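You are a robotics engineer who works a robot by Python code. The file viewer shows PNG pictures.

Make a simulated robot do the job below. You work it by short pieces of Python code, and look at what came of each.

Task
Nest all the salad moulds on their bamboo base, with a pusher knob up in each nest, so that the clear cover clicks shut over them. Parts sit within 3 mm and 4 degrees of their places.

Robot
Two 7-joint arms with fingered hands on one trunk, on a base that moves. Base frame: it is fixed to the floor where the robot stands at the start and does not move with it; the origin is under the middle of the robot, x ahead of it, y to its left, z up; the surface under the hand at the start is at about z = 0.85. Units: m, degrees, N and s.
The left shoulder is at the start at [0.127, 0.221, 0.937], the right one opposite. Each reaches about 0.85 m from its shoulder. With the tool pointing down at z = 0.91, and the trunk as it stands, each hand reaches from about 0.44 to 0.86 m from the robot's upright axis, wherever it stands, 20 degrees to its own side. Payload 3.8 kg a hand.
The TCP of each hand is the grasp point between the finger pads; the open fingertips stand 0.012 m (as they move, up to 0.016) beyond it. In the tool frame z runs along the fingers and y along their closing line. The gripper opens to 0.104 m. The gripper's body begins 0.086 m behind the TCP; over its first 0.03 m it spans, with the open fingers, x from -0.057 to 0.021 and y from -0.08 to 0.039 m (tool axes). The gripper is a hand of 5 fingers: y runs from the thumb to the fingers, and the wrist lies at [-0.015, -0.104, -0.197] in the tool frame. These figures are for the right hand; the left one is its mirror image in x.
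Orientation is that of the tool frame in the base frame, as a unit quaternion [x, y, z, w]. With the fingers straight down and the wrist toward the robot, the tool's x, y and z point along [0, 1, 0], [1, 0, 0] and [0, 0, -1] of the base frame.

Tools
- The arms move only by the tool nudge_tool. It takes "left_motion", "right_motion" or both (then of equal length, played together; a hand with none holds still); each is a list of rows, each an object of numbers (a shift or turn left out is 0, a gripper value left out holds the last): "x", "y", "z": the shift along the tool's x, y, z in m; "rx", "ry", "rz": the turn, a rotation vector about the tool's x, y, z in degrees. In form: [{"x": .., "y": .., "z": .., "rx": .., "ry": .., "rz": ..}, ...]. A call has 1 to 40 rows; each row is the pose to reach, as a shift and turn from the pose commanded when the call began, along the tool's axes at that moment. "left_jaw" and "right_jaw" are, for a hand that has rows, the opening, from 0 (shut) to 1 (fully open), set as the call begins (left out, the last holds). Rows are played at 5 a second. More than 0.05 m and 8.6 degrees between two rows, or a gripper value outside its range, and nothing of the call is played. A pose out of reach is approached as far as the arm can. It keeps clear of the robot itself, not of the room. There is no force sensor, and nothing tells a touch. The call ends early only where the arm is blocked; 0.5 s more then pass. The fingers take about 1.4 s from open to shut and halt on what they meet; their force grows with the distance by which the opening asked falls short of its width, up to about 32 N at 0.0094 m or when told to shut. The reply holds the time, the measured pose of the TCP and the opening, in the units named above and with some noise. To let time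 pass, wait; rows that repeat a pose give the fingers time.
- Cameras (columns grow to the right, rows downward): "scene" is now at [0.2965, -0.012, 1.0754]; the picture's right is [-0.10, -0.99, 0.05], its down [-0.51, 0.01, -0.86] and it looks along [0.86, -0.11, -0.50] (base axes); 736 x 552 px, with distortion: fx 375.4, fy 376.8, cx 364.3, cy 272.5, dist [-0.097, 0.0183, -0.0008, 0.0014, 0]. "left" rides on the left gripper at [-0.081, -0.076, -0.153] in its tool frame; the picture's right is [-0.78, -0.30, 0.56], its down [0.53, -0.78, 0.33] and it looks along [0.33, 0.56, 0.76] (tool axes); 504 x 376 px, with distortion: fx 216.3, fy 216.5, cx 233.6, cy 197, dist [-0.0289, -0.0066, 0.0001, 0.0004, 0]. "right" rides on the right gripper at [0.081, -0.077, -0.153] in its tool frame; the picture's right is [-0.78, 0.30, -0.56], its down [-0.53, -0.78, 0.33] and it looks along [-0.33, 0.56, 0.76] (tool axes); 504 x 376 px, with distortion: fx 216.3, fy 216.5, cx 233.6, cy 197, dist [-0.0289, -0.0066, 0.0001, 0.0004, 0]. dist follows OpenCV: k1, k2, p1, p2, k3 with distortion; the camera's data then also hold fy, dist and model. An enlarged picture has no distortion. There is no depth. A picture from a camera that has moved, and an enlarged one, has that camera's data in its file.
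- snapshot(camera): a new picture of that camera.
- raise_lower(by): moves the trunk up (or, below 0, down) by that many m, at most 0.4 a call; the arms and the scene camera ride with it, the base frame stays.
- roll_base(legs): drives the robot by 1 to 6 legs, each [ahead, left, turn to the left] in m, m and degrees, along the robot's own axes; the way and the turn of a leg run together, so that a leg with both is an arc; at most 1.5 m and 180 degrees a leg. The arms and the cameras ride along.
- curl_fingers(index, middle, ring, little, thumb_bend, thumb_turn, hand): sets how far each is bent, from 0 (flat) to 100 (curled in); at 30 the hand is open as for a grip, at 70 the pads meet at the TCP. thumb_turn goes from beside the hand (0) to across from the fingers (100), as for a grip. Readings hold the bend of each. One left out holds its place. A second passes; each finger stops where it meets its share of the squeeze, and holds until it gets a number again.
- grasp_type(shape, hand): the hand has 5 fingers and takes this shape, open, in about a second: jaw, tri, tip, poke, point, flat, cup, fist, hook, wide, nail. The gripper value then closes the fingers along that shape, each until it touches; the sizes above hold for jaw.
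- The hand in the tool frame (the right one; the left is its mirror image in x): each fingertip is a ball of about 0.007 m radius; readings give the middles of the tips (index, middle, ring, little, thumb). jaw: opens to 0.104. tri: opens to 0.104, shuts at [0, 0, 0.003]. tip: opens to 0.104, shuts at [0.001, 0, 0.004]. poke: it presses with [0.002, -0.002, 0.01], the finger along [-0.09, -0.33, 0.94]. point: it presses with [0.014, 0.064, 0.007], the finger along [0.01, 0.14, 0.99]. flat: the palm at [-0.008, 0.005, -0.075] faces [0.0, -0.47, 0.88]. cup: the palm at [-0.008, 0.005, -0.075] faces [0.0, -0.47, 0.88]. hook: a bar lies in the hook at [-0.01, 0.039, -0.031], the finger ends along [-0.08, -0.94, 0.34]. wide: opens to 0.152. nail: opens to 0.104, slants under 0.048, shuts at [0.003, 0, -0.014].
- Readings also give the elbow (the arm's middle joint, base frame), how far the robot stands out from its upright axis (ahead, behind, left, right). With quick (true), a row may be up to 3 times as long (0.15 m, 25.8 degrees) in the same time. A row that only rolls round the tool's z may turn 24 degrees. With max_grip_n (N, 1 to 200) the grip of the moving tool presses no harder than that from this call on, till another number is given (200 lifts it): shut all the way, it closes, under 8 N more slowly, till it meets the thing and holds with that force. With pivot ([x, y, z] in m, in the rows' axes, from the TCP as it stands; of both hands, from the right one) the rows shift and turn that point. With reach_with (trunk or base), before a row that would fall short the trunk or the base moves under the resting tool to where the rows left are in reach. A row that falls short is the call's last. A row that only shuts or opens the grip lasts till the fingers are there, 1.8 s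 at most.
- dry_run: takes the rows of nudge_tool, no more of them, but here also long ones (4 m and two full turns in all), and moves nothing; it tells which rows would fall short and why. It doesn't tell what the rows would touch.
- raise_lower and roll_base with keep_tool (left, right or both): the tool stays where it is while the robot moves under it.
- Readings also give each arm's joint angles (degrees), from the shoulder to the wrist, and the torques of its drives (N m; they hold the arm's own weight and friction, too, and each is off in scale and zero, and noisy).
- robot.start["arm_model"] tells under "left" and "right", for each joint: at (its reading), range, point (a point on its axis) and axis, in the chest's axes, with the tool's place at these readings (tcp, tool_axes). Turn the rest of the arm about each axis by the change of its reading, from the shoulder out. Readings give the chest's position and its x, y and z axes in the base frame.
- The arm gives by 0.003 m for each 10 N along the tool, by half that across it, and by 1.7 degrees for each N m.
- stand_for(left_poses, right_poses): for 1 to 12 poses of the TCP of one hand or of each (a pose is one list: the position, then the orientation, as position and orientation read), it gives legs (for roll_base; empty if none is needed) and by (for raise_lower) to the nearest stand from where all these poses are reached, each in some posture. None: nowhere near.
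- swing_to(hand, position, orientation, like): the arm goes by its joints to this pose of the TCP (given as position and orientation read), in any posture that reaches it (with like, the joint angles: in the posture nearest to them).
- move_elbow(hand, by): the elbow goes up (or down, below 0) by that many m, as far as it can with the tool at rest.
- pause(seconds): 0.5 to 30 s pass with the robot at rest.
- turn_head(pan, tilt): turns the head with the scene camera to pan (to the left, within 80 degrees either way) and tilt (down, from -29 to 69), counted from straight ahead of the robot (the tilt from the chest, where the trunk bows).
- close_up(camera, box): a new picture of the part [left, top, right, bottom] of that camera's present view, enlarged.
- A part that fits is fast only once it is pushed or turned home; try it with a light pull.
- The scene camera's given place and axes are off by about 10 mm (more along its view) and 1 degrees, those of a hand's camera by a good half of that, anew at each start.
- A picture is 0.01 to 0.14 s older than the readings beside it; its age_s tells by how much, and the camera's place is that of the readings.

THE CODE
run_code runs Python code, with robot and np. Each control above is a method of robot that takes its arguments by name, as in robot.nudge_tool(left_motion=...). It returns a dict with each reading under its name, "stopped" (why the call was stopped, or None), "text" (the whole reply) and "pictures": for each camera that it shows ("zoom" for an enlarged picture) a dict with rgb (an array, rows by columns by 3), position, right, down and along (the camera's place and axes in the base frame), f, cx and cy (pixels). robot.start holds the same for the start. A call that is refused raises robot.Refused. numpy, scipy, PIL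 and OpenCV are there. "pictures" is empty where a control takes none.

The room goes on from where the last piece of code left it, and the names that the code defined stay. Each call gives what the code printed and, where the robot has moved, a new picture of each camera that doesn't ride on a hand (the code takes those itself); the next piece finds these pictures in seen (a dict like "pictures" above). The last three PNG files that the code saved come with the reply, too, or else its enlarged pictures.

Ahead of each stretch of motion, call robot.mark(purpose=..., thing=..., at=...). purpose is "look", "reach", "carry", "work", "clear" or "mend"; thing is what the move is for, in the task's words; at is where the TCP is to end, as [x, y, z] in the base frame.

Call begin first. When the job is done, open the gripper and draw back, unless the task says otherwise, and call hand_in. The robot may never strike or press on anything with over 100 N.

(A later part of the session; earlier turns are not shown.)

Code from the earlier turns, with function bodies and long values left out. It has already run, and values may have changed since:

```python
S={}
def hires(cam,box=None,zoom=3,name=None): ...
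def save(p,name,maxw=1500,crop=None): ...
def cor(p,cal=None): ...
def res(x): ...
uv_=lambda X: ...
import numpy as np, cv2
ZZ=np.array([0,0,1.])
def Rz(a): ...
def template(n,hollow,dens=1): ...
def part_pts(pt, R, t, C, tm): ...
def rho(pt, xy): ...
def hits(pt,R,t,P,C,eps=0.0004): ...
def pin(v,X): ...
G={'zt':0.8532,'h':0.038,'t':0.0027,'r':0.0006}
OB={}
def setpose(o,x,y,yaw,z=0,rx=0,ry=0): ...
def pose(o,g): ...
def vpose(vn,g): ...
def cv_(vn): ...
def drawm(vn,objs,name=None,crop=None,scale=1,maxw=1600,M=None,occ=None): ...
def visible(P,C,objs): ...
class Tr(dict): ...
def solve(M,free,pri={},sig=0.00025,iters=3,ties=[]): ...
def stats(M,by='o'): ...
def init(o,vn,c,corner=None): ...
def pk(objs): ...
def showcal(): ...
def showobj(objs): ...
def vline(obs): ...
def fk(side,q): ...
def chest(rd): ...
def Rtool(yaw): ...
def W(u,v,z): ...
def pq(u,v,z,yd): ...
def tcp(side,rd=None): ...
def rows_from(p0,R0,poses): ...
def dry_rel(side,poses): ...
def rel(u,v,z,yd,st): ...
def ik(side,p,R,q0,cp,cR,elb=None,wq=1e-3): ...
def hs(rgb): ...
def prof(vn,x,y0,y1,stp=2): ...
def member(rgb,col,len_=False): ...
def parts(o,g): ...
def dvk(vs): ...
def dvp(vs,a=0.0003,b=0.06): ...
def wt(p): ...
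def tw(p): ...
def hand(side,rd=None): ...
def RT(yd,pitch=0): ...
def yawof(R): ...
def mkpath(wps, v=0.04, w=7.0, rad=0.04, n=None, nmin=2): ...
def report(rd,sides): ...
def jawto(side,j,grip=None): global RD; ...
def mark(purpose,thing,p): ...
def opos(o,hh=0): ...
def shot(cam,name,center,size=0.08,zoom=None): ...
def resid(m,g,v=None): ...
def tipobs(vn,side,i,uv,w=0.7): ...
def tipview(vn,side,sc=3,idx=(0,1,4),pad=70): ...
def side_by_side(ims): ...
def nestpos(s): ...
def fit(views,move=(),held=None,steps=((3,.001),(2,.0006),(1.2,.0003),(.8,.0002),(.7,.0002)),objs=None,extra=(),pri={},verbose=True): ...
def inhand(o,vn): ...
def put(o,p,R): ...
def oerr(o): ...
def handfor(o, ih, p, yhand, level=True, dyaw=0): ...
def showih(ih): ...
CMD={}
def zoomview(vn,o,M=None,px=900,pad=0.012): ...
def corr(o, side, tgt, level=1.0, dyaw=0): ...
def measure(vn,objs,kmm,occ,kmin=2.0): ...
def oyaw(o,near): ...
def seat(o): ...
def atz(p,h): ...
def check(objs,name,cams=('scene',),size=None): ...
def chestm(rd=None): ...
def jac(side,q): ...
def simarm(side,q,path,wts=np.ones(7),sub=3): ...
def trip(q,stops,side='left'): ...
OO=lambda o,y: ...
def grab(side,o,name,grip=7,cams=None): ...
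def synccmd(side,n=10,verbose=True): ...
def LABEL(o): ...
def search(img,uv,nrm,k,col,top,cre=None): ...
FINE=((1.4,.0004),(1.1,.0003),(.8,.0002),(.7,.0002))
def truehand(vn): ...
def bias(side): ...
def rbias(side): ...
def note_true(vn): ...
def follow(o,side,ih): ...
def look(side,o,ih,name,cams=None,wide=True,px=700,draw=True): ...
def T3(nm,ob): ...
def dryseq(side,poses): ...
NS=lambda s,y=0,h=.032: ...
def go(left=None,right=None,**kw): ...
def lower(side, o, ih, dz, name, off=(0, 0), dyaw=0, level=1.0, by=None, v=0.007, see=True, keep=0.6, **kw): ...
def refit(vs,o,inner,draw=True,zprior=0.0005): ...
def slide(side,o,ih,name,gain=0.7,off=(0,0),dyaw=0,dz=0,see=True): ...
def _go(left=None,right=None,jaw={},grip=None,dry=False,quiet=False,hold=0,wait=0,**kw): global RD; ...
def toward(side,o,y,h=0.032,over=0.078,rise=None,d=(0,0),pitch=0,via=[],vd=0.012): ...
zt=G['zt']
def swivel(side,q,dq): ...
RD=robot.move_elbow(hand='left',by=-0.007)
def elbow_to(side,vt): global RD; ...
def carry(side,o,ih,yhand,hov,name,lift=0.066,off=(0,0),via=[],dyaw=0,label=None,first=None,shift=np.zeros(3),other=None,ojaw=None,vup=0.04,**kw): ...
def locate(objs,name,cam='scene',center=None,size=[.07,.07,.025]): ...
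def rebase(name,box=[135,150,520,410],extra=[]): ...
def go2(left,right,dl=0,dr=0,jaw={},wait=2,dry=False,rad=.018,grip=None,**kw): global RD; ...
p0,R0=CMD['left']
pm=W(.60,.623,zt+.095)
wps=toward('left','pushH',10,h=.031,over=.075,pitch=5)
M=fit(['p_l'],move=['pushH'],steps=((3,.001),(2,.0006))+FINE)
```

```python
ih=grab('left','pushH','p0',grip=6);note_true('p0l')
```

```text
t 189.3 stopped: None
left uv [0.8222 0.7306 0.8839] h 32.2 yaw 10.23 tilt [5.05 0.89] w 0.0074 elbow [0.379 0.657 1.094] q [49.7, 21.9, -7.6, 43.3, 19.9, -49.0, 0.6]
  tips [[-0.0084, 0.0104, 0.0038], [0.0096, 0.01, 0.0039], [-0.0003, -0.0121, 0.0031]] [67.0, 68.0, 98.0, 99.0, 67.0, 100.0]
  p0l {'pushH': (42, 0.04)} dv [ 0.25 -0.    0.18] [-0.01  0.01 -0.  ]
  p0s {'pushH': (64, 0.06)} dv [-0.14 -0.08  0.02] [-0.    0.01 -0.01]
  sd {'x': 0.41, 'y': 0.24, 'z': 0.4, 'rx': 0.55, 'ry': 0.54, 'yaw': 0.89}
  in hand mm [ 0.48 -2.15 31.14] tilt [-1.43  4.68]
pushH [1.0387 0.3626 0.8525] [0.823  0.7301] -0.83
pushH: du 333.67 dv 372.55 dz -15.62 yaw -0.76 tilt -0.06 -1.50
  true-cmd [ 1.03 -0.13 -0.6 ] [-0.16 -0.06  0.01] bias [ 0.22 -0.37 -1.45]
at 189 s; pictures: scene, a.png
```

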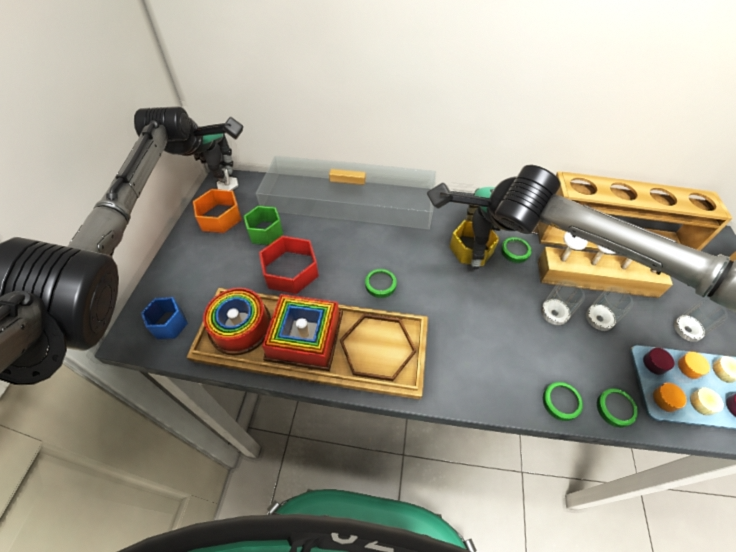

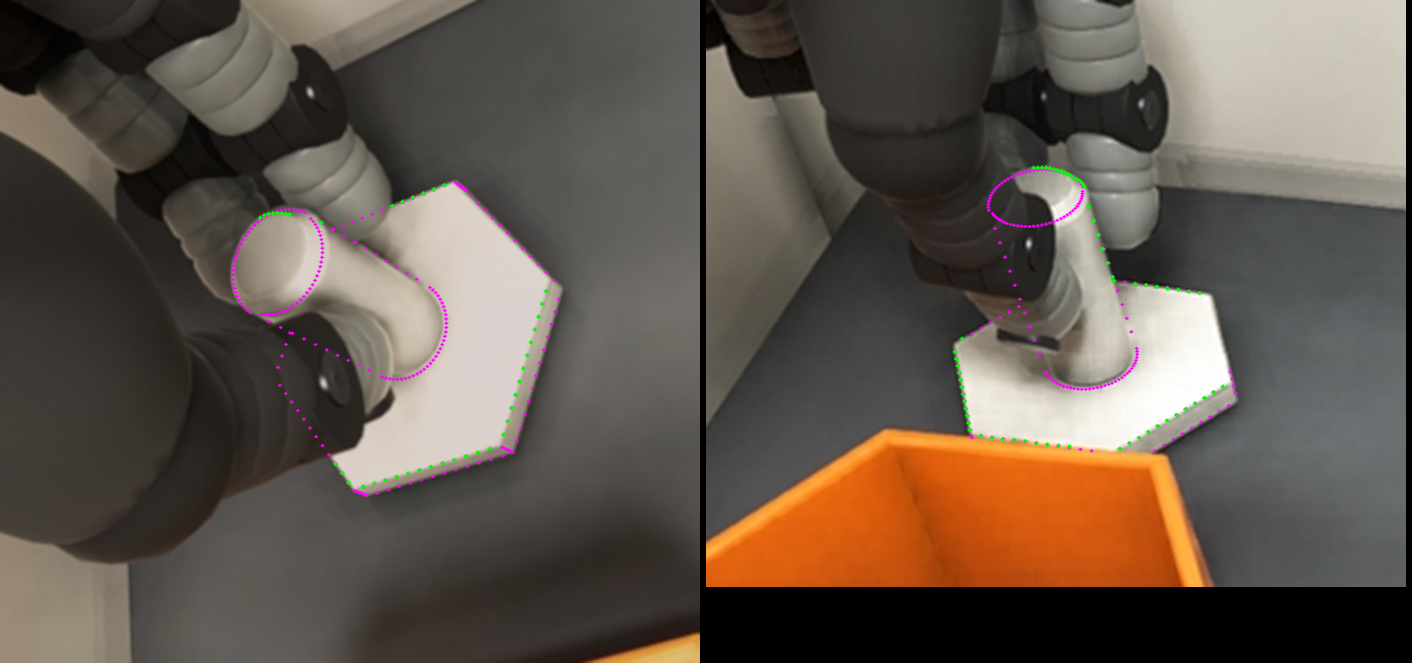

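```python
ih=carry('left','pushH',ih,RT(10,5),.008,'p1',lift=.072,vup=.025)
```

```text
t 195.0 stopped: None
left uv [0.4879 0.3574 0.9086] h 56.9 yaw 11.18 tilt [ 4.7  -0.45] w 0.0059 elbow [0.189 0.602 0.968] q [4.8, 13.0, -48.2, 126.4, -25.4, -95.7, 55.5]
  rows 26 meas-cmd mm [-0.74 -0.74 -0.15] deg [-0.14  0.09 -0.08] tq [5.98, -2.67, 1.25, 7.02, -0.65, 0.64, 0.05]
pred pushH: du 0.00 dv 0.00 dz 8.00 yaw -0.00 tilt 0.00 0.00
  p1l {'pushH': (30, 0.01), 'base': (203, 0.1)} dv [-0.33 -0.4   0.76] [ 0.09  0.02 -0.06]
  p1s {'base': (106, 0.06)} dv [0.04 0.14 0.17] [ 0.03 -0.   -0.01]
  sd {'x': 3.35, 'y': 2.24, 'z': 4.37, 'rx': 3.39, 'ry': 5.26, 'yaw': 1.75}
  in hand mm [ 0.64 -0.81 31.46] tilt [-2.44  2.3 ]
  true-cmd [ 0.03 -0.38 -1.57] [-0.06  0.05 -0.08] bias [ 0.26 -0.31 -1.57]
SEEN pushH: du 1.04 dv 0.47 dz 7.66 yaw 1.43 tilt -2.02 -1.59
at 195 s; pictures: scene, a.png
```

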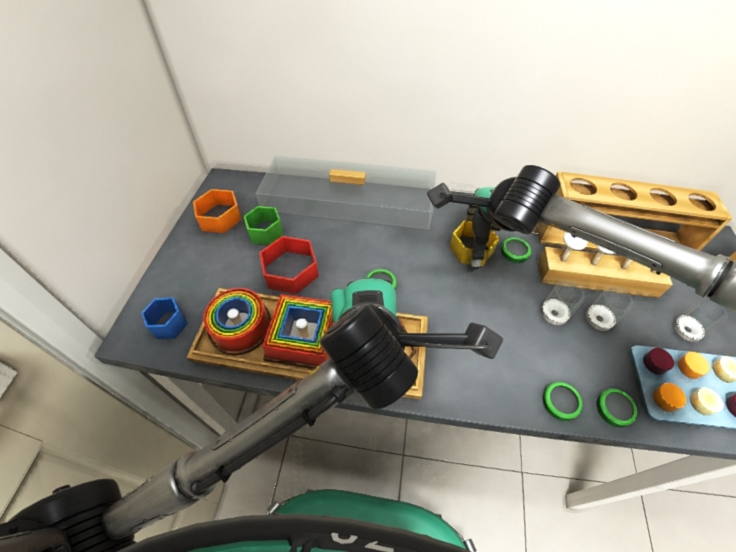

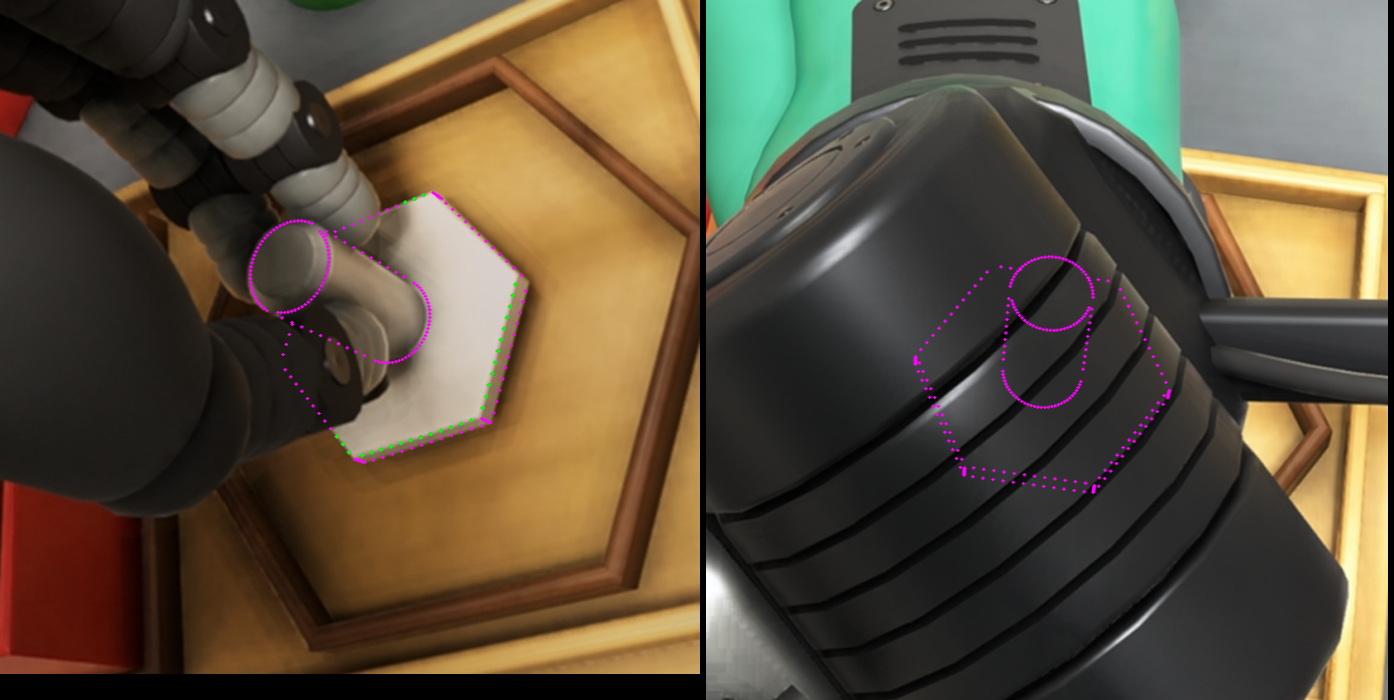

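```python
print(oerr('pushH'), G['pushH.z'],G['bH'])
```

```text
pushH: du 1.04 dv 0.47 dz 7.66 yaw 1.43 tilt -2.02 -1.59 0.024058248373061347 0.01639450672873774
at 195 s; pictures: none, as the robot has not moved
```

```python
for zz in (.0072,.008,.0088):
    M=fit(['p1l'],held='pushH',steps=FINE,pri={'pushH.z':(G['bH']+zz,.0001),'pushH.rx':(0,.03),'pushH.ry':(0,.03)});print(oerr('pushH'));showih(inhand('pushH','p1l'))
M=fit(['p1l'],held='pushH',steps=FINE,pri={'pushH.z':(G['bH']+.008,.0001),'pushH.rx':(0,.03),'pushH.ry':(0,.03)});ih=inhand('pushH','p1l')
save(zoomview('p1l','pushH',M,1000,pad=.005),'a',1200)
```

```text
p1l {'pushH': (30, 0.07), 'base': (202, 0.1)} dv [-0.33 -0.4   0.76] [ 0.09  0.02 -0.06]
  sd {'x': 0.42, 'y': 0.4, 'z': 0.1, 'rx': 1.39, 'ry': 1.58, 'yaw': 1.46}
pushH: du 0.83 dv 0.28 dz 7.20 yaw 1.40 tilt -0.22 -0.31
  in hand mm [ 0.5  -1.09 31.9 ] tilt [-1.53  4.31]
  p1l {'pushH': (30, 0.05), 'base': (203, 0.1)} dv [-0.33 -0.4   0.77] [ 0.09  0.02 -0.06]
  sd {'x': 0.39, 'y': 0.39, 'z': 0.1, 'rx': 1.36, 'ry': 1.48, 'yaw': 1.44}
pushH: du 0.60 dv -0.11 dz 8.00 yaw 1.42 tilt -0.42 -0.23
  in hand mm [ 0.14 -1.33 31.09] tilt [-1.41  4.12]
  p1l {'pushH': (30, 0.04), 'base': (202, 0.1)} dv [-0.33 -0.4   0.76] [ 0.09  0.02 -0.06]
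  sd {'x': 0.34, 'y': 0.38, 'z': 0.1, 'rx': 1.34, 'ry': 1.28, 'yaw': 1.43}
pushH: du 0.34 dv -0.52 dz 8.80 yaw 1.40 tilt -0.49 -0.10
  in hand mm [-0.23 -1.59 30.27] tilt [-1.27  4.08]
  p1l {'pushH': (30, 0.05), 'base': (202, 0.1)} dv [-0.33 -0.4   0.77] [ 0.09  0.02 -0.06]
  sd {'x': 0.39, 'y': 0.39, 'z': 0.1, 'rx': 1.36, 'ry': 1.48, 'yaw': 1.44}
at 195 s; pictures: a.png
```

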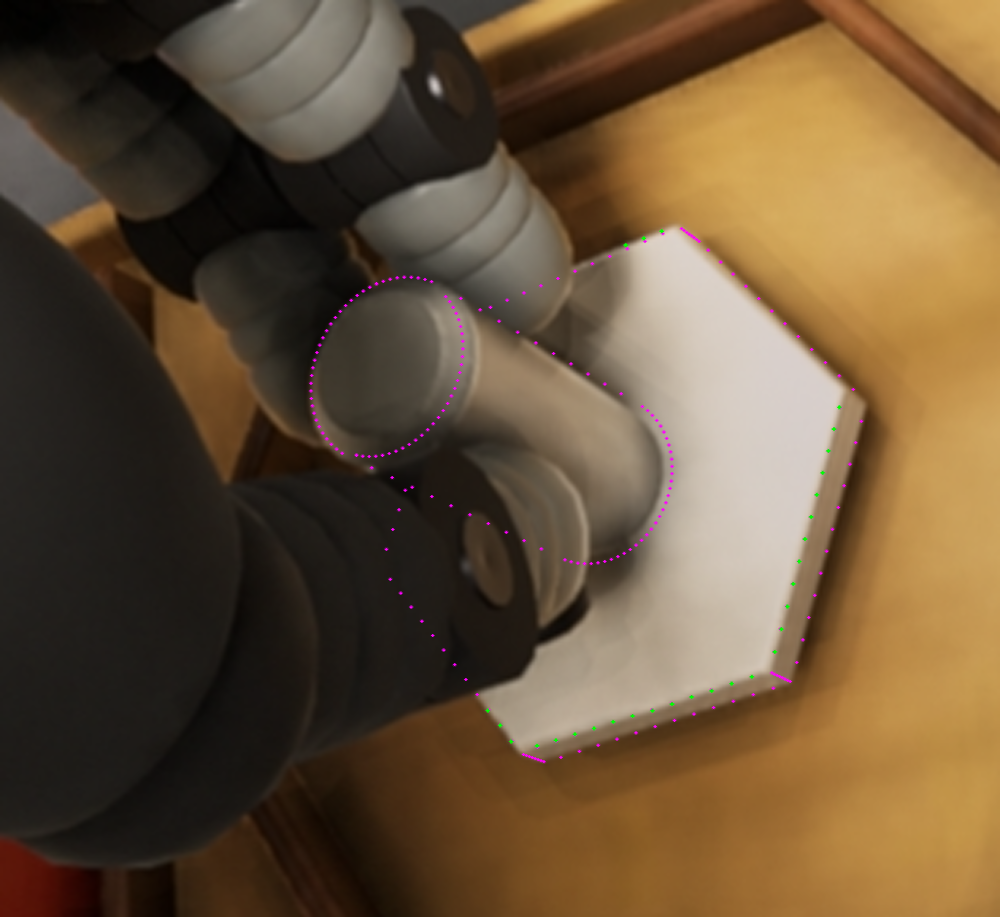

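```python
mark('carry',LABEL('pushH'),CMD['left'][0]-ZZ*.008)
lower('left','pushH',ih,-.0002,'p2',level=0,keep=.7,v=.004,see=False)
shot('left','p2l',nestpos('H')+ZZ*.02,[.065,.085,.02])
M=fit(['p2l'],held='pushH',steps=((2,.0006),)+FINE,pri={'pushH.z':(G['bH'],.0002),'pushH.rx':(0,.006),'pushH.ry':(0,.006)});print(oerr('pushH'));ih=inhand('pushH','p2l');showih(ih);note_true('p2l')
save(zoomview('p2l','pushH',M,1000,pad=.008),'a',1200)
```

```text
t 196.3 stopped: None
left uv [0.4882 0.3586 0.8995] h 47.8 yaw 9.96 tilt [ 4.75 -0.4 ] w 0.0075 elbow [0.188 0.604 0.969] q [4.0, 14.0, -48.2, 126.0, -24.9, -93.6, 55.5]
  rows 5 meas-cmd mm [ 0.18  0.33 -1.05] deg [0.01 0.03 0.13] tq [4.87, -2.07, 1.42, 6.46, -0.48, 0.53, 0.02]
pred pushH: du 0.21 dv -0.02 dz -0.19 yaw -0.08 tilt -0.51 -0.10
  p2l {'pushH': (30, 0.03), 'base': (245, 0.1)} dv [-0.18 -0.18  0.06] [ 0.05  0.02 -0.08]
  sd {'x': 0.22, 'y': 0.27, 'z': 0.2, 'rx': 0.34, 'ry': 0.34, 'yaw': 1.17}
pushH: du -0.81 dv 0.06 dz 0.00 yaw 0.95 tilt -0.02 -0.00
  in hand mm [ 0.38 -1.7  30.9 ] tilt [-1.26  4.64]
  true-cmd [-0.34 -0.49 -1.52] [-0.04 -0.03  0.13] bias [ 0.23 -0.26 -1.68]
at 196 s; pictures: scene, a.png
```

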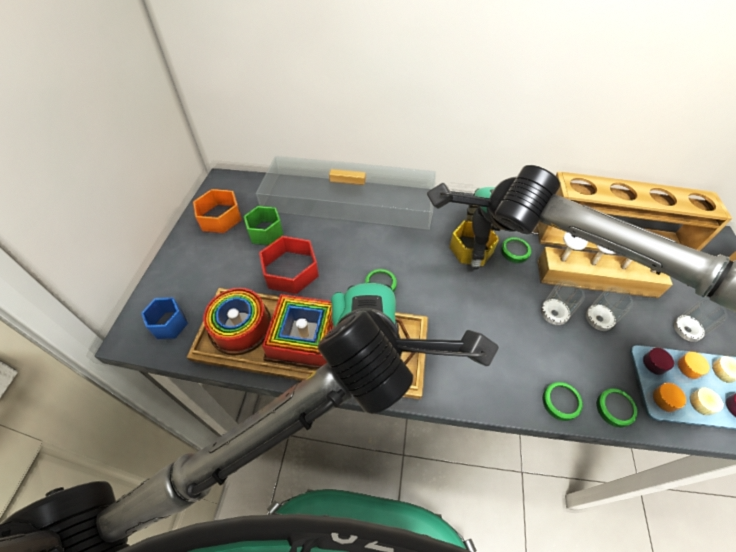

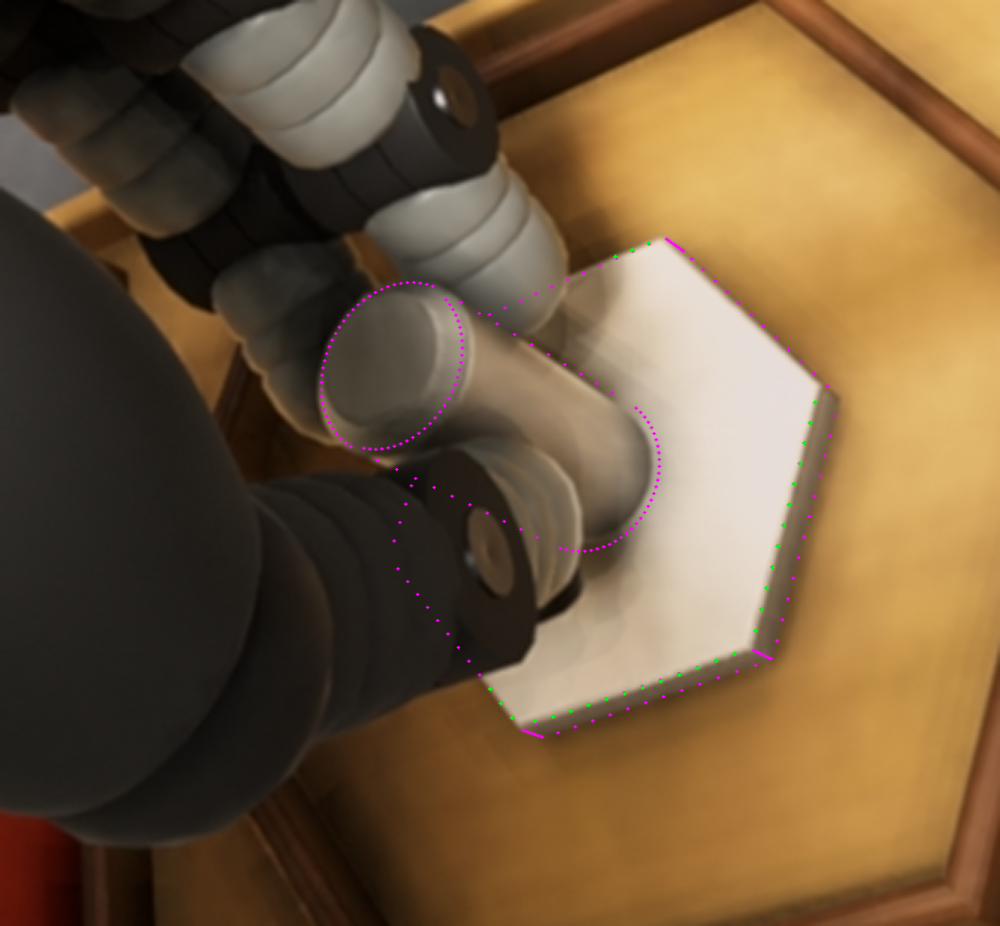

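```python
seat('pushH')
M=locate(['blueH'],'bH0',size=[.05,.05,.025]);save(zoomview('bH0','blueH',M,600),'a',900)
yb=oyaw('blueH',13);print(yb)
for y in (yb,yb+60):
    wps=toward('left','blueH',y,h=.032,over=.085,rise=.09)
    q=simarm('left',RD['left_joint angles'],mkpath([CMD['left']]+wps));E=np.array([a[1] for a in q]);Q=np.array([a[0] for a in q])
    print(y,np.round(q[-1][0],1),np.round(q[-1][1],3),'max v',E[:,1].max().round(3),np.round(E[E[:,1].argmax()],3),'maxJ4',Q[:,3].max().round(1),'J6',Q[:,5].min().round(1))
    for y2 in (0,-60):
        pg=wps[-1];w2=[(atz(pg[0],.102),pg[1]),(nestpos('H')+ZZ*.09,RT(y2)),(nestpos('H')+ZZ*.032,RT(y2))]
        q2=simarm('left',q[-1][0],mkpath([pg[:2]]+w2));E=np.array([a[1] for a in q2]);Q=np.array([a[0] for a in q2])
        print('    ',y2,np.round(q2[-1][0],1),np.round(q2[-1][1],3),'max v',E[:,1].max().round(3),np.round(E[E[:,1].argmax()],3),'maxJ4',Q[:,3].max().round(1),'J6',Q[:,5].min().round(1),'J2',Q[:,1].min().round(1))
```

```text
bH0 {'blueH': (126, 0.04), 'base': (66, 0.02)} dv [0.   0.14 0.12] [ 0.03  0.   -0.01]
blueH [0.7086 0.4595 0.8517] [0.4808 0.6942] 13.2
13.198381704585323
13.198381704585323 [-32.8  37.5  18.7 132.1  23.9 -65.6  29.6] [0.053 0.743 1.057] max v 0.753 [0.066 0.753 1.059] maxJ4 144.4 J6 -99.2
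     0 [ 11.4  20.  -49.2 126.5  -9.5 -94.1  51.7] [0.222 0.634 0.982] max v 0.76 [0.088 0.76  1.058] maxJ4 145.1 J6 -102.7 J2 18.8
     -60 [ 16.8  33.4 -39.9 123.1  41.1 -71.6  -6.9] [0.245 0.7   1.017] max v 0.782 [0.139 0.782 1.071] maxJ4 142.6 J6 -79.0 J2 33.2
73.19838170458533 [ -10.1   17.5    2.1  126.8  -19.3 -104.7   70.8] [0.127 0.645 0.979] max v 0.649 [0.146 0.649 0.979] maxJ4 138.5 J6 -114.1
     0 [  6.5  15.6 -45.2 126.5 -13.5 -92.9  46. ] [0.199 0.614 0.972] max v 0.652 [0.157 0.652 0.98 ] maxJ4 140.1 J6 -117.0 J2 14.1
     -60 [ 11.7  27.5 -34.1 123.1  38.2 -75.9 -12.3] [0.226 0.675 0.998] max v 0.698 [0.164 0.698 1.   ] maxJ4 144.8 J6 -116.7 J2 17.6
at 196 s; pictures: a.png
```

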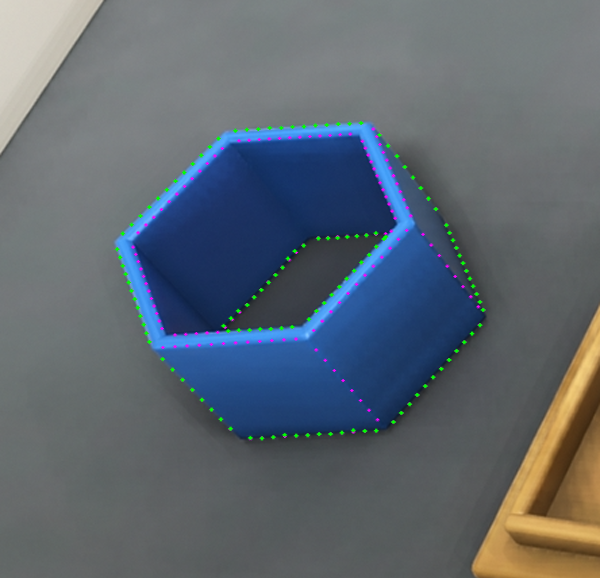

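```python
def simrep(tag,q0,start,wps,rad=.018):
    q=simarm('left',q0,mkpath([start]+wps,rad=rad));E=np.array([a[1] for a in q]);Q=np.array([a[0] for a in q])
    print(tag,'rows',len(q),np.round(q[-1][0],1),np.round(q[-1][1],3),'max',np.round(E[E[:,1].argmax()],3),'maxJ4',Q[:,3].max().round(1),'J6',Q[:,5].min().round(1));return q[-1][0]
for y,pit,via in ((yb,0,[(W(.56,.56,zt+.085),RT(12))]),(yb,0,[(W(.56,.58,zt+.085),RT(30))]),(yb,0,[(W(.53,.58,zt+.085),RT(30))]),(yb+60,6,[]),(yb+60,6,[(W(.52,.55,zt+.085),RT(40,6))])):
    wps=toward('left','blueH',y,h=.032,over=.078,rise=.088,pitch=pit,via=via)
    q1=simrep(f'{y:.0f} {pit} {len(via)}',RD['left_joint angles'],CMD['left'],wps,rad=[.018]+[.08]*len(via)+[.018])
    pg=wps[-1];w2=[(atz(pg[0],.102),pg[1])]+[(atz(a[0],.102),a[1]) for a in via]+[(nestpos('H')+ZZ*.086,RT(0,pit)),(nestpos('H')+ZZ*.032,RT(0,pit))]
    simrep('     back',q1,pg[:2],w2,rad=[.018]+[.08]*len(via)+[.009])
```

```text
13 0 1 rows 18 [-30.5  31.9  19.3 132.1  22.9 -67.7  24.2] [0.051 0.721 1.038] max [0.074 0.733 1.038] maxJ4 136.8 J6 -99.5
     back rows 15 [ 10.1  18.9 -48.1 126.5 -10.6 -93.8  50.2] [0.216 0.629 0.979] max [0.107 0.742 1.036] maxJ4 138.8 J6 -102.6
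13 0 1 rows 18 [-29.9  30.5  19.5 132.1  22.6 -68.2  22.9] [0.051 0.715 1.034] max [0.063 0.725 1.036] maxJ4 136.9 J6 -100.2
     back rows 15 [  9.8  18.6 -47.9 126.5 -10.8 -93.7  49.9] [0.214 0.628 0.978] max [0.076 0.732 1.037] maxJ4 138.8 J6 -103.4
13 0 1 rows 18 [-30.4  31.7  19.3 132.1  22.9 -67.8  24. ] [0.051 0.72  1.038] max [0.062 0.73  1.04 ] maxJ4 137.8 J6 -100.4
     back rows 15 [ 10.   18.8 -48.1 126.5 -10.6 -93.8  50.1] [0.215 0.629 0.979] max [0.071 0.737 1.042] maxJ4 139.7 J6 -103.7
73 6 0 rows 19 [ -11.3   19.9   -2.6  126.8  -24.9 -104.    75.1] [0.122 0.655 0.983] max [0.138 0.659 0.983] maxJ4 137.8 J6 -111.4
     back rows 17 [  4.8  18.7 -48.3 128.1 -19.4 -88.2  49.7] [0.19  0.628 0.974] max [0.148 0.662 0.984] maxJ4 140.9 J6 -115.1
73 6 1 rows 19 [ -11.3   19.8   -2.6  126.8  -25.  -103.9   75. ] [0.122 0.655 0.983] max [0.142 0.659 0.983] maxJ4 134.6 J6 -110.8
     back rows 17 [  4.9  18.8 -48.4 128.1 -19.3 -88.2  49.9] [0.19  0.629 0.975] max [0.155 0.661 0.983] maxJ4 136.7 J6 -114.9
at 196 s; pictures: none, as the robot has not moved
```

```python
pit=9;via=[(W(.515,.55,zt+.085),RT(48,pit))]
wps=toward('left','blueH',yb+60,h=.032,over=.074,rise=.088,pitch=pit,via=via,d=(.0005,0))
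q1=simrep('go',RD['left_joint angles'],CMD['left'],wps,rad=[.018,.08,.018])
pg=wps[-1];w2=[(atz(pg[0],.098),pg[1]),(W(.515,.55,zt+.102),RT(42,pit)),(nestpos('H')+ZZ*.086,RT(0,pit)),(nestpos('H')+ZZ*.032,RT(0,pit))]
simrep('back',q1,pg[:2],w2,rad=[.018,.08,.009])
mark('reach',LABEL('blueH'),wps[-1][0])
go(left=wps,jaw={'left':.64},wait=2,rad=[.018,.08,.018])
shot('left','b_l',opos('blueH',.02),[.07,.07,.03]);M=fit(['b_l'],move=['blueH'],steps=((3,.001),(2,.0006))+FINE);showobj(['blueH']);showih(inhand('blueH','b_l'));print(RD['left_fingertips'])
M2,vs=check(['pushH'],'cH0',size=[.07,.08,.025])
save(side_by_side([zoomview('b_l','blueH',M,700,pad=.03),zoomview('cH0s','pushH',M2,700,pad=.03)]),'a',1500)
```

```text
go rows 19 [ -11.7   20.6   -4.7  126.6  -28.1 -103.6   76.8] [0.12  0.658 0.984] max [0.13  0.66  0.984] maxJ4 133.2 J6 -109.8
back rows 17 [  4.   20.1 -49.8 128.6 -22.7 -85.8  51.7] [0.185 0.635 0.976] max [0.15  0.663 0.984] maxJ4 137.3 J6 -113.5
t 202.4 stopped: None
left uv [0.4826 0.6962 0.8848] h 33.1 yaw 73.16 tilt [2.43 8.92] w 0.0674 elbow [0.117 0.618 0.973] q [-11.9, 11.7, -0.9, 126.2, -34.7, -99.1, 69.4]
  rows 19 meas-cmd mm [ 1.88  1.2  -0.57] deg [ 0.2   0.17 -0.11] tq [4.14, 2.04, 1.57, 6.97, -0.81, 0.49, 0.06]
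  b_l {'blueH': (57, 0.07), 'base': (48, 0.07)} dv [ 0.36 -0.35 -0.09] [-0.04  0.05 -0.01]
blueH [0.7089 0.4592 0.8517] [0.4813 0.6942] 13.18
  in hand mm [-0.01 -7.79 32.23] tilt [0.22 9.17]
[[-0.0081, 0.0401, 0.0046], [0.0094, 0.0407, 0.0038], [0.0249, -0.007, -0.0554], [0.0366, -0.008, -0.062], [0.0, -0.0426, 0.0029]]
  cH0s {'pushH': (96, 0.09), 'base': (412, 0.03)} dv [0.04 0.13 0.08] [ 0.03 -0.   -0.01]
pushH: du -0.96 dv 0.11 dz 0.00 yaw 0.53 tilt 0.00 0.00
at 202 s; pictures: scene, a.png
```

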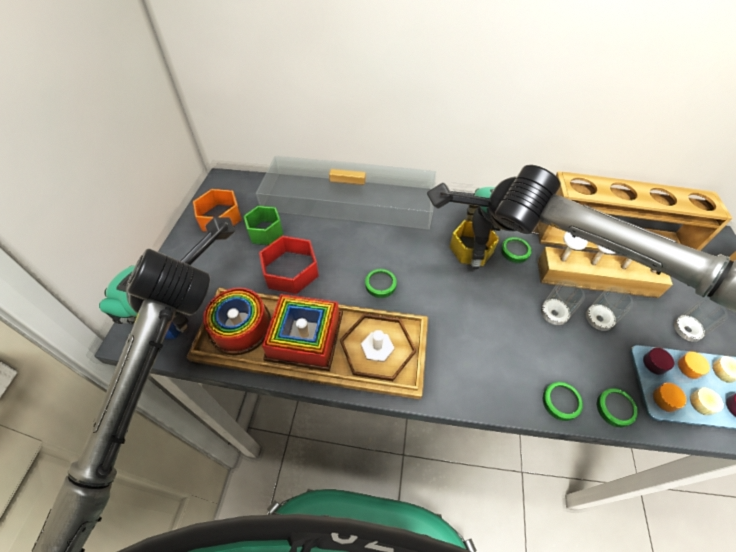

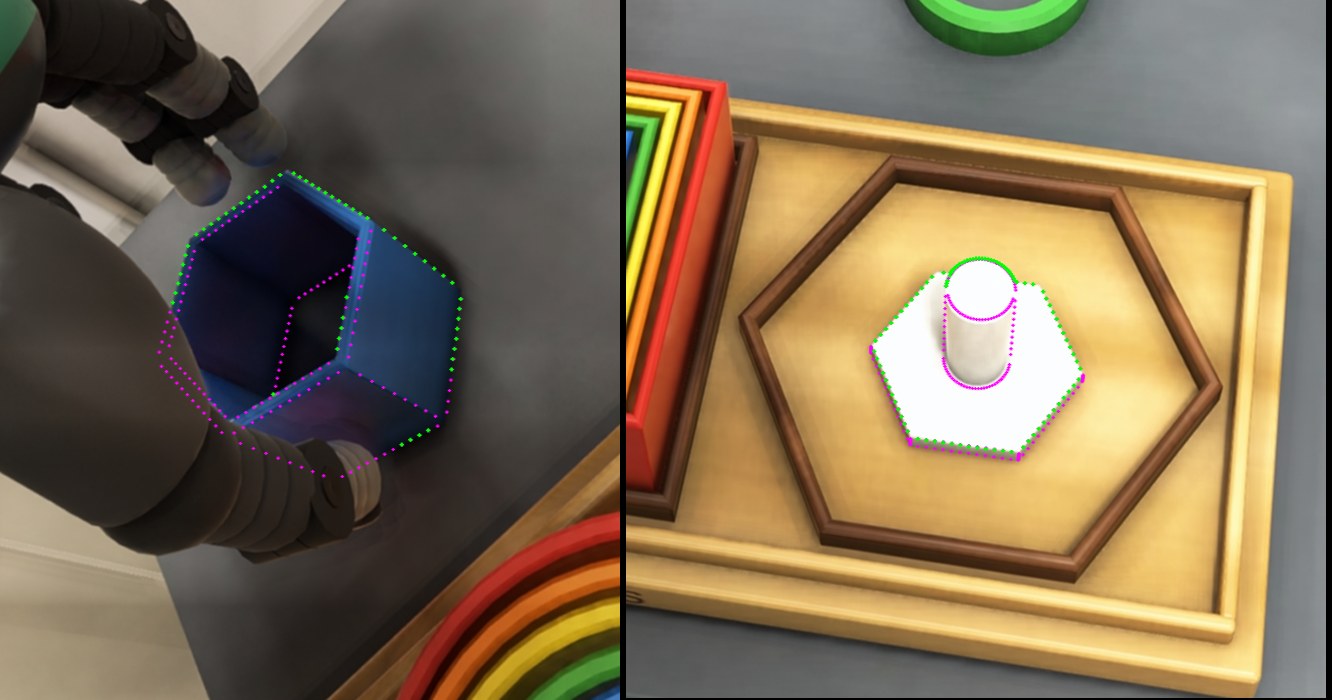

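```python
def grab1(side,o,name,grip=7,cams=None):
    jawto(side,0,grip=grip);OB[o]='held';vs=[];a=G['a.'+o]+0.03
    for c in cams or (side,): shot(c,name+c[0],opos(o,0.02),[a+.02,a+.02,.025] if c!='scene' else [a,a,.02]);vs.append(name+c[0])
    M=fit(vs,held=o,steps=((4,.0015),(3,.001),(2,.0006),(1.2,.0003),(.8,.0002),(.7,.0002)),pri={o+'.z':(0.0001,.0003),o+'.rx':(0,.01),o+'.ry':(0,.01)});ih=inhand(o,vs[0]);showih(ih);showobj([o]);print(oerr(o))
    save(side_by_side([zoomview(v,o,M,800) for v in vs]),'a',2000);note_true(vs[0])
    return ih
def look1(side,o,ih,name,inner=[],zs=.0004,ts=.012,floor=False,cams=None,px=900):
    follow(o,side,ih);print('pred',oerr(o));c0=pose(o,G)[1];c0=np.r_[c0[:2],(c0[2]+.039+nestpos('S')[2])/2];hh=c0[2]-nestpos('S')[2];vs=[]
    for c in cams or (side,): shot(c,name+c[0],c0,[.07,.09,hh]);vs.append(name+c[0])
    fit(vs,steps=((3,.001),(2,.0006),(1.2,.0003)),objs=['base'],verbose=False)
    p,R=truehand(vs[0]);put(o,p+R@ih[0],R@ih[1]);print('by hand',oerr(o))
    pri={o+'.z':(G['bH'] if floor else G[o+'.z'],zs),o+'.rx':(0 if floor else G[o+'.rx'],ts),o+'.ry':(0 if floor else G[o+'.ry'],ts)}
    M=fit(vs,move=inner,held=o,steps=((3,.001),(2,.0006))+FINE,pri=pri)
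    ih2=inhand(o,vs[0]);showih(ih2);note_true(vs[0]);print('SEEN',oerr(o))
    for k in inner: print(oerr(k))
    save(side_by_side([zoomview(v,o,M,px,pad=.02) for v in vs]),'a',2000)
    return ih2
ih=grab1('left','blueH','b0')
```

```text
t 203.7 stopped: None
left uv [0.4829 0.6961 0.8846] h 32.9 yaw 73.16 tilt [2.43 8.92] w 0.0489 elbow [0.117 0.618 0.973] q [-11.9, 11.7, -0.9, 126.2, -34.6, -99.0, 69.4]
  tips [[-0.0088, 0.0306, 0.0028], [0.0087, 0.03, 0.0039], [-0.0003, -0.0353, 0.0033]] [52.0, 53.0, 96.0, 97.0, 50.0, 100.0]
  b0l {'blueH': (59, 0.05), 'base': (49, 0.07)} dv [ 0.32 -0.33 -0.  ] [-0.03  0.05 -0.02]
  sd {'x': 0.32, 'y': 0.35, 'z': 0.27, 'rx': 0.33, 'ry': 0.39, 'yaw': 0.56}
  in hand mm [ 0.22 -7.82 31.95] tilt [0.29 9.29]
blueH [0.7089 0.4592 0.8517] [0.4812 0.6941] 13.42
blueH: du -8.11 dv 336.62 dz -16.42 yaw 13.49 tilt -0.06 0.15
  true-cmd [ 1.53  1.55 -0.91] [ 0.1   0.12 -0.12] bias [ 0.48  0.07 -1.57]
at 204 s; pictures: scene, a.png
```

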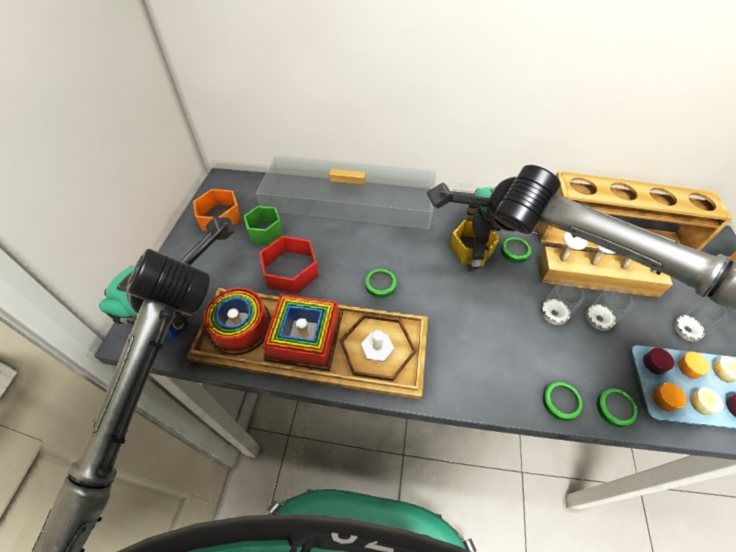

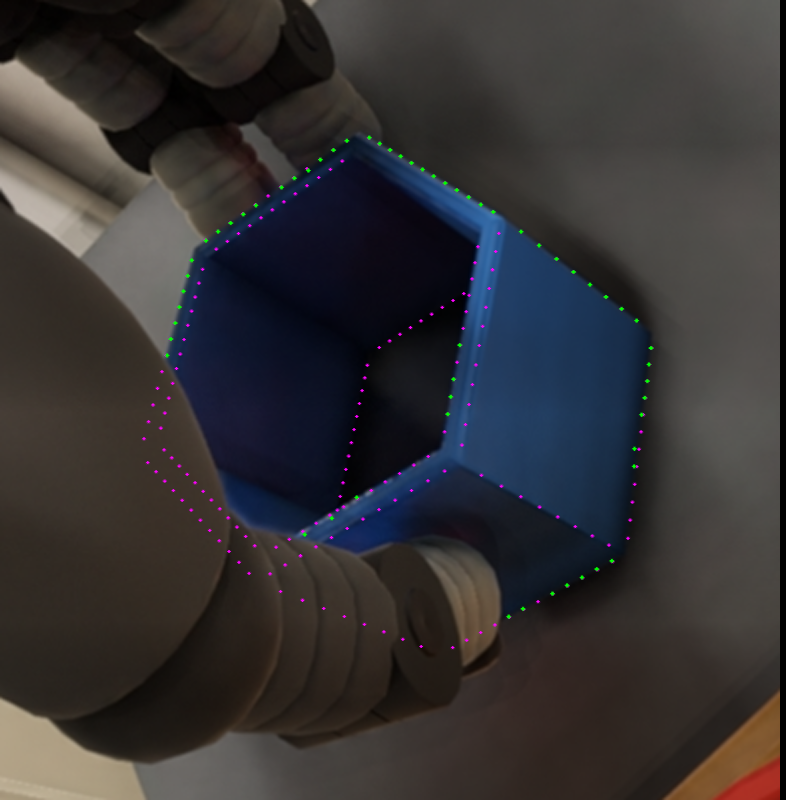

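```python
look_two=look
def look(side,o,ih,name,one=False,wide=True,**kw):
    return look1(side,o,ih,name,**kw) if one else look_two(side,o,ih,name,wide=wide,**kw)
ih=carry('left','blueH',ih,RT(0,9),.012,'b1',lift=.069,off=(-.0005,0),via=[(W(.515,.55,zt+.103),RT(42,9))],one=True)
```

```text
t 208.5 stopped: None
left uv [0.4889 0.3563 0.9134] h 61.7 yaw -0.13 tilt [9.69 0.51] w 0.0467 elbow [0.159 0.605 0.966] q [-0.7, 14.2, -45.8, 129.7, -26.9, -85.2, 44.3]
  rows 22 meas-cmd mm [-1.97 -0.79 -1.05] deg [ 0.09 -0.36  0.16] tq [5.45, -2.3, 1.21, 7.02, -0.58, 0.82, 0.08]
pred blueH: du -0.50 dv 0.00 dz 12.00 yaw 0.00 tilt 0.00 0.00
by hand blueH: du -1.54 dv -1.25 dz 11.93 yaw 0.35 tilt -0.09 -0.38
  b1l {'blueH': (86, 0.03), 'base': (236, 0.08)} dv [-0.06  0.6  -0.65] [-0.08  0.06 -0.11]
  sd {'x': 0.33, 'y': 0.21, 'z': 0.3, 'rx': 0.33, 'ry': 0.24, 'yaw': 0.5}
  in hand mm [ 0.3  -7.08 31.88] tilt [-0.11  8.69]
  true-cmd [-0.5  -1.32 -1.94] [ 0.18 -0.07  0.25] bias [ 0.39 -0.17 -1.38]
SEEN blueH: du -0.70 dv -1.14 dz 11.82 yaw 0.89 tilt -0.72 -0.71
at 209 s; pictures: scene, a.png
```

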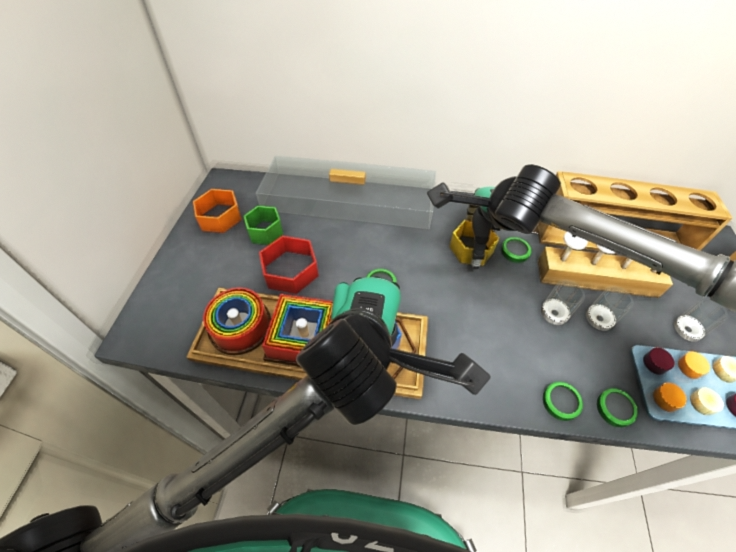

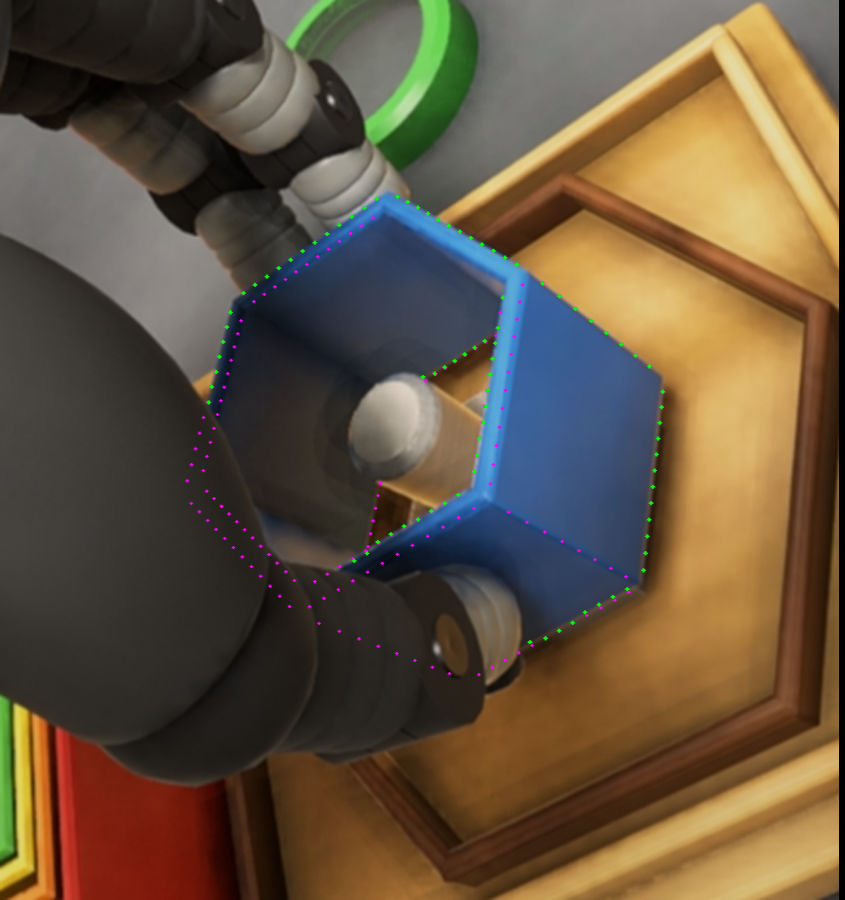

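```python
mark('carry',LABEL('blueH'),CMD['left'][0]-ZZ*.012)
ih=lower('left','blueH',ih,.0001,'b2',off=(-.0005,0),by=.008,keep=.6,level=.7,v=.004,one=True,floor=True,zs=.0006,ts=.008)
```

```text
t 209.8 stopped: None
left uv [0.4901 0.3571 0.9019] h 50.2 yaw -1.24 tilt [ 9.06 -0.12] w 0.0467 elbow [0.155 0.616 0.97 ] q [-1.6, 15.6, -45.0, 129.2, -25.0, -82.6, 44.4]
  rows 5 meas-cmd mm [-0.95 -0.92 -0.58] deg [ 0.15 -0.22 -0.13] tq [5.04, -2.57, 0.9, 6.98, -0.69, 0.84, 0.09]
pred blueH: du 0.02 dv 0.57 dz 0.42 yaw -0.26 tilt -0.13 0.03
by hand blueH: du -1.21 dv 0.45 dz 1.43 yaw -0.35 tilt -0.42 -0.23
  b2l {'blueH': (74, 0.04), 'base': (270, 0.13)} dv [-1.04 -0.59 -0.24] [ 0.02  0.01 -0.11]
  sd {'x': 0.38, 'y': 0.2, 'z': 0.36, 'rx': 0.31, 'ry': 0.25, 'yaw': 0.54}
  in hand mm [ 0.63 -6.57 32.67] tilt [-0.2   8.64]
  true-cmd [-0.81 -0.36 -0.75] [ 0.14 -0.24 -0.11] bias [ 0.16 -0.19 -1.22]
SEEN blueH: du -0.39 dv 0.81 dz 0.34 yaw -0.40 tilt -0.45 -0.26
at 210 s; pictures: scene, a.png
```

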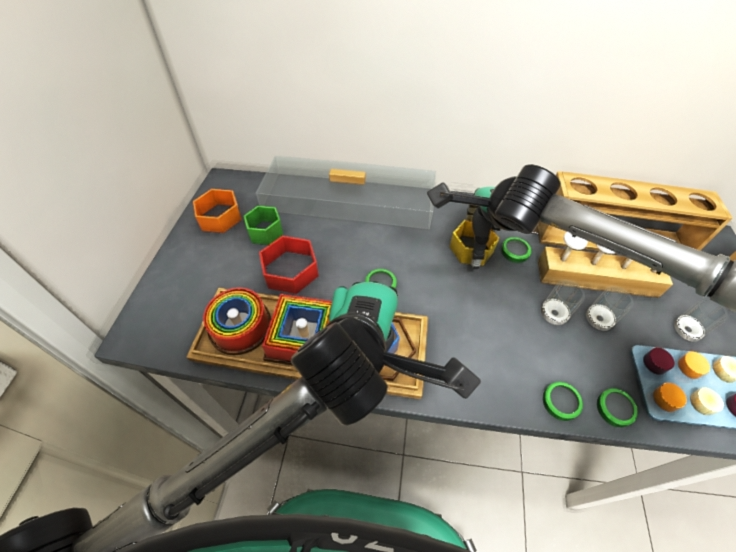

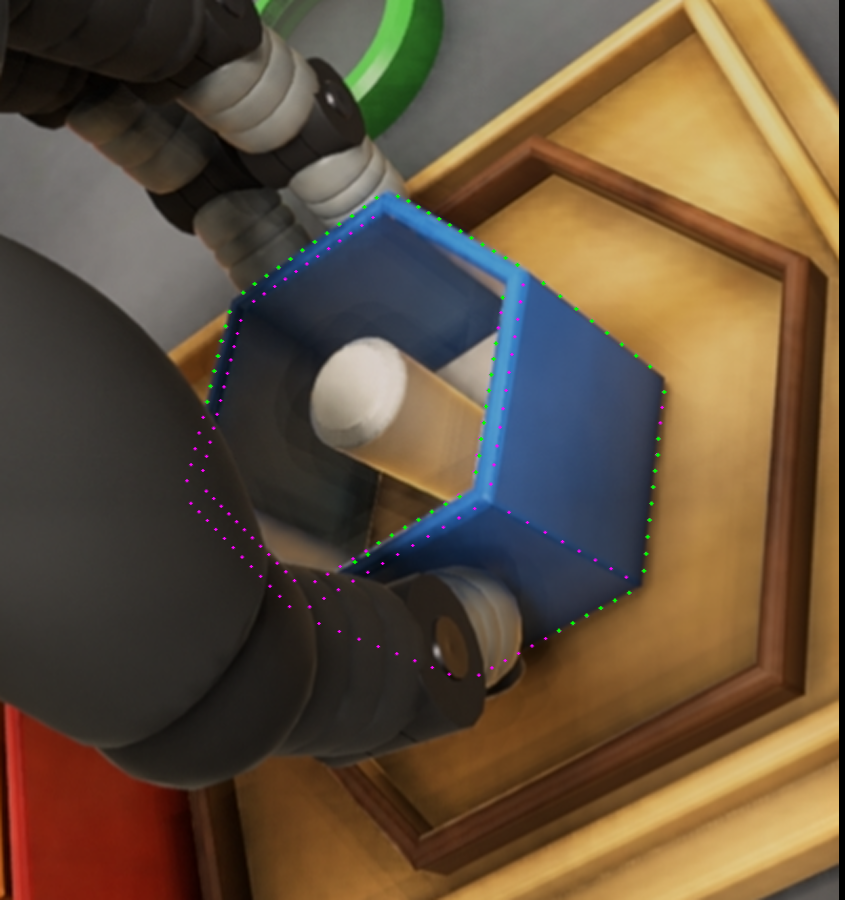

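```python
seat('blueH')
print(S['b_l'].keys())
print({k:round(v,4) for k,v in G.items() if k.startswith(('c','l','h','b')) and not k.startswith(('blue','cal'))})
```

```text
dict_keys(['rgb', 'f', 'cx', 'cy', 'cam', 'position', 'right', 'down', 'along', 'spread', 'stand', 'rd', '_R'])
{'h': np.float64(0.039), 'bL': np.float64(0.1727), 'bW': np.float64(0.0636), 'bH': np.float64(0.0164), 'lL': 0.1635, 'lW': 0.0555, 'lH': 0.006, 'lt': 0.004, 'cL': np.float64(0.1698), 'cW': np.float64(0.0607), 'cH': np.float64(0.0459), 'hL': np.float64(0.0346), 'hW': np.float64(0.0082), 'hH': np.float64(0.0196), 'base.x': np.float64(0.6277), 'base.y': np.float64(0.2399), 'base.yaw': np.float64(-0.3909), 'base.z': 0, 'base.rx': 0, 'base.ry': 0, 'cover.x': np.float64(0.932), 'cover.y': np.float64(0.1174), 'cover.yaw': np.float64(-0.3898), 'cover.z': 0, 'cover.rx': 0, 'cover.ry': 0}
at 210 s; pictures: none, as the robot has not moved
```

```python
vn='b_l';im=S[vn]['rgb'].copy();im=np.clip((im/255.)**.6*255,0,255).astype(np.uint8);v=vpose(vn,G);p,R=truehand(vn)
for y in np.arange(.02,.081,.01):
    uv=pin(v,np.array([p+R@[-.008,y,z] for z in (.02,-.07)]))[0];cv2.line(im,tuple(uv[0].astype(int)),tuple(uv[1].astype(int)),(0,255,0),1,cv2.LINE_AA);cv2.putText(im,f'{y*1000:.0f}',tuple(uv[0].astype(int)),0,.5,(255,255,0),1)
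for z in np.arange(-.07,.021,.01):
    uv=pin(v,np.array([p+R@[-.008,y,z] for y in (.02,.08)]))[0];cv2.line(im,tuple(uv[0].astype(int)),tuple(uv[1].astype(int)),(255,0,255),1,cv2.LINE_AA);cv2.putText(im,f'{z*1000:.0f}',tuple(uv[1].astype(int)),0,.5,(255,255,0),1)
print(im.shape);save(im[:im.shape[0]*6//10,:im.shape[1]*7//10],'a',1200)
M=locate(['greenH','orangeH','redH'],'gH0',center=W(.69,.61,zt+.02),size=[.11,.14,.025])
save(drawm('gH0',['greenH','orangeH','redH','cover'],scale=1.5),'b',1400)
```

```text
(824, 779, 3)
  gH0 {'redH': (141, 0.04), 'greenH': (117, 0.03), 'orangeH': (125, 0.11), 'base': (7, 0.03)} dv [ 0.03  0.   -0.21] [ 0.01  0.   -0.02]
greenH [0.8759 0.2905 0.8517] [0.6998 0.6016] 0.81
orangeH [0.9394 0.3779 0.8517] [0.7253 0.7065] 1.1
redH [0.771  0.2537 0.8517] [0.6168 0.5277] -3.52
at 210 s; pictures: a.png, b.png
```

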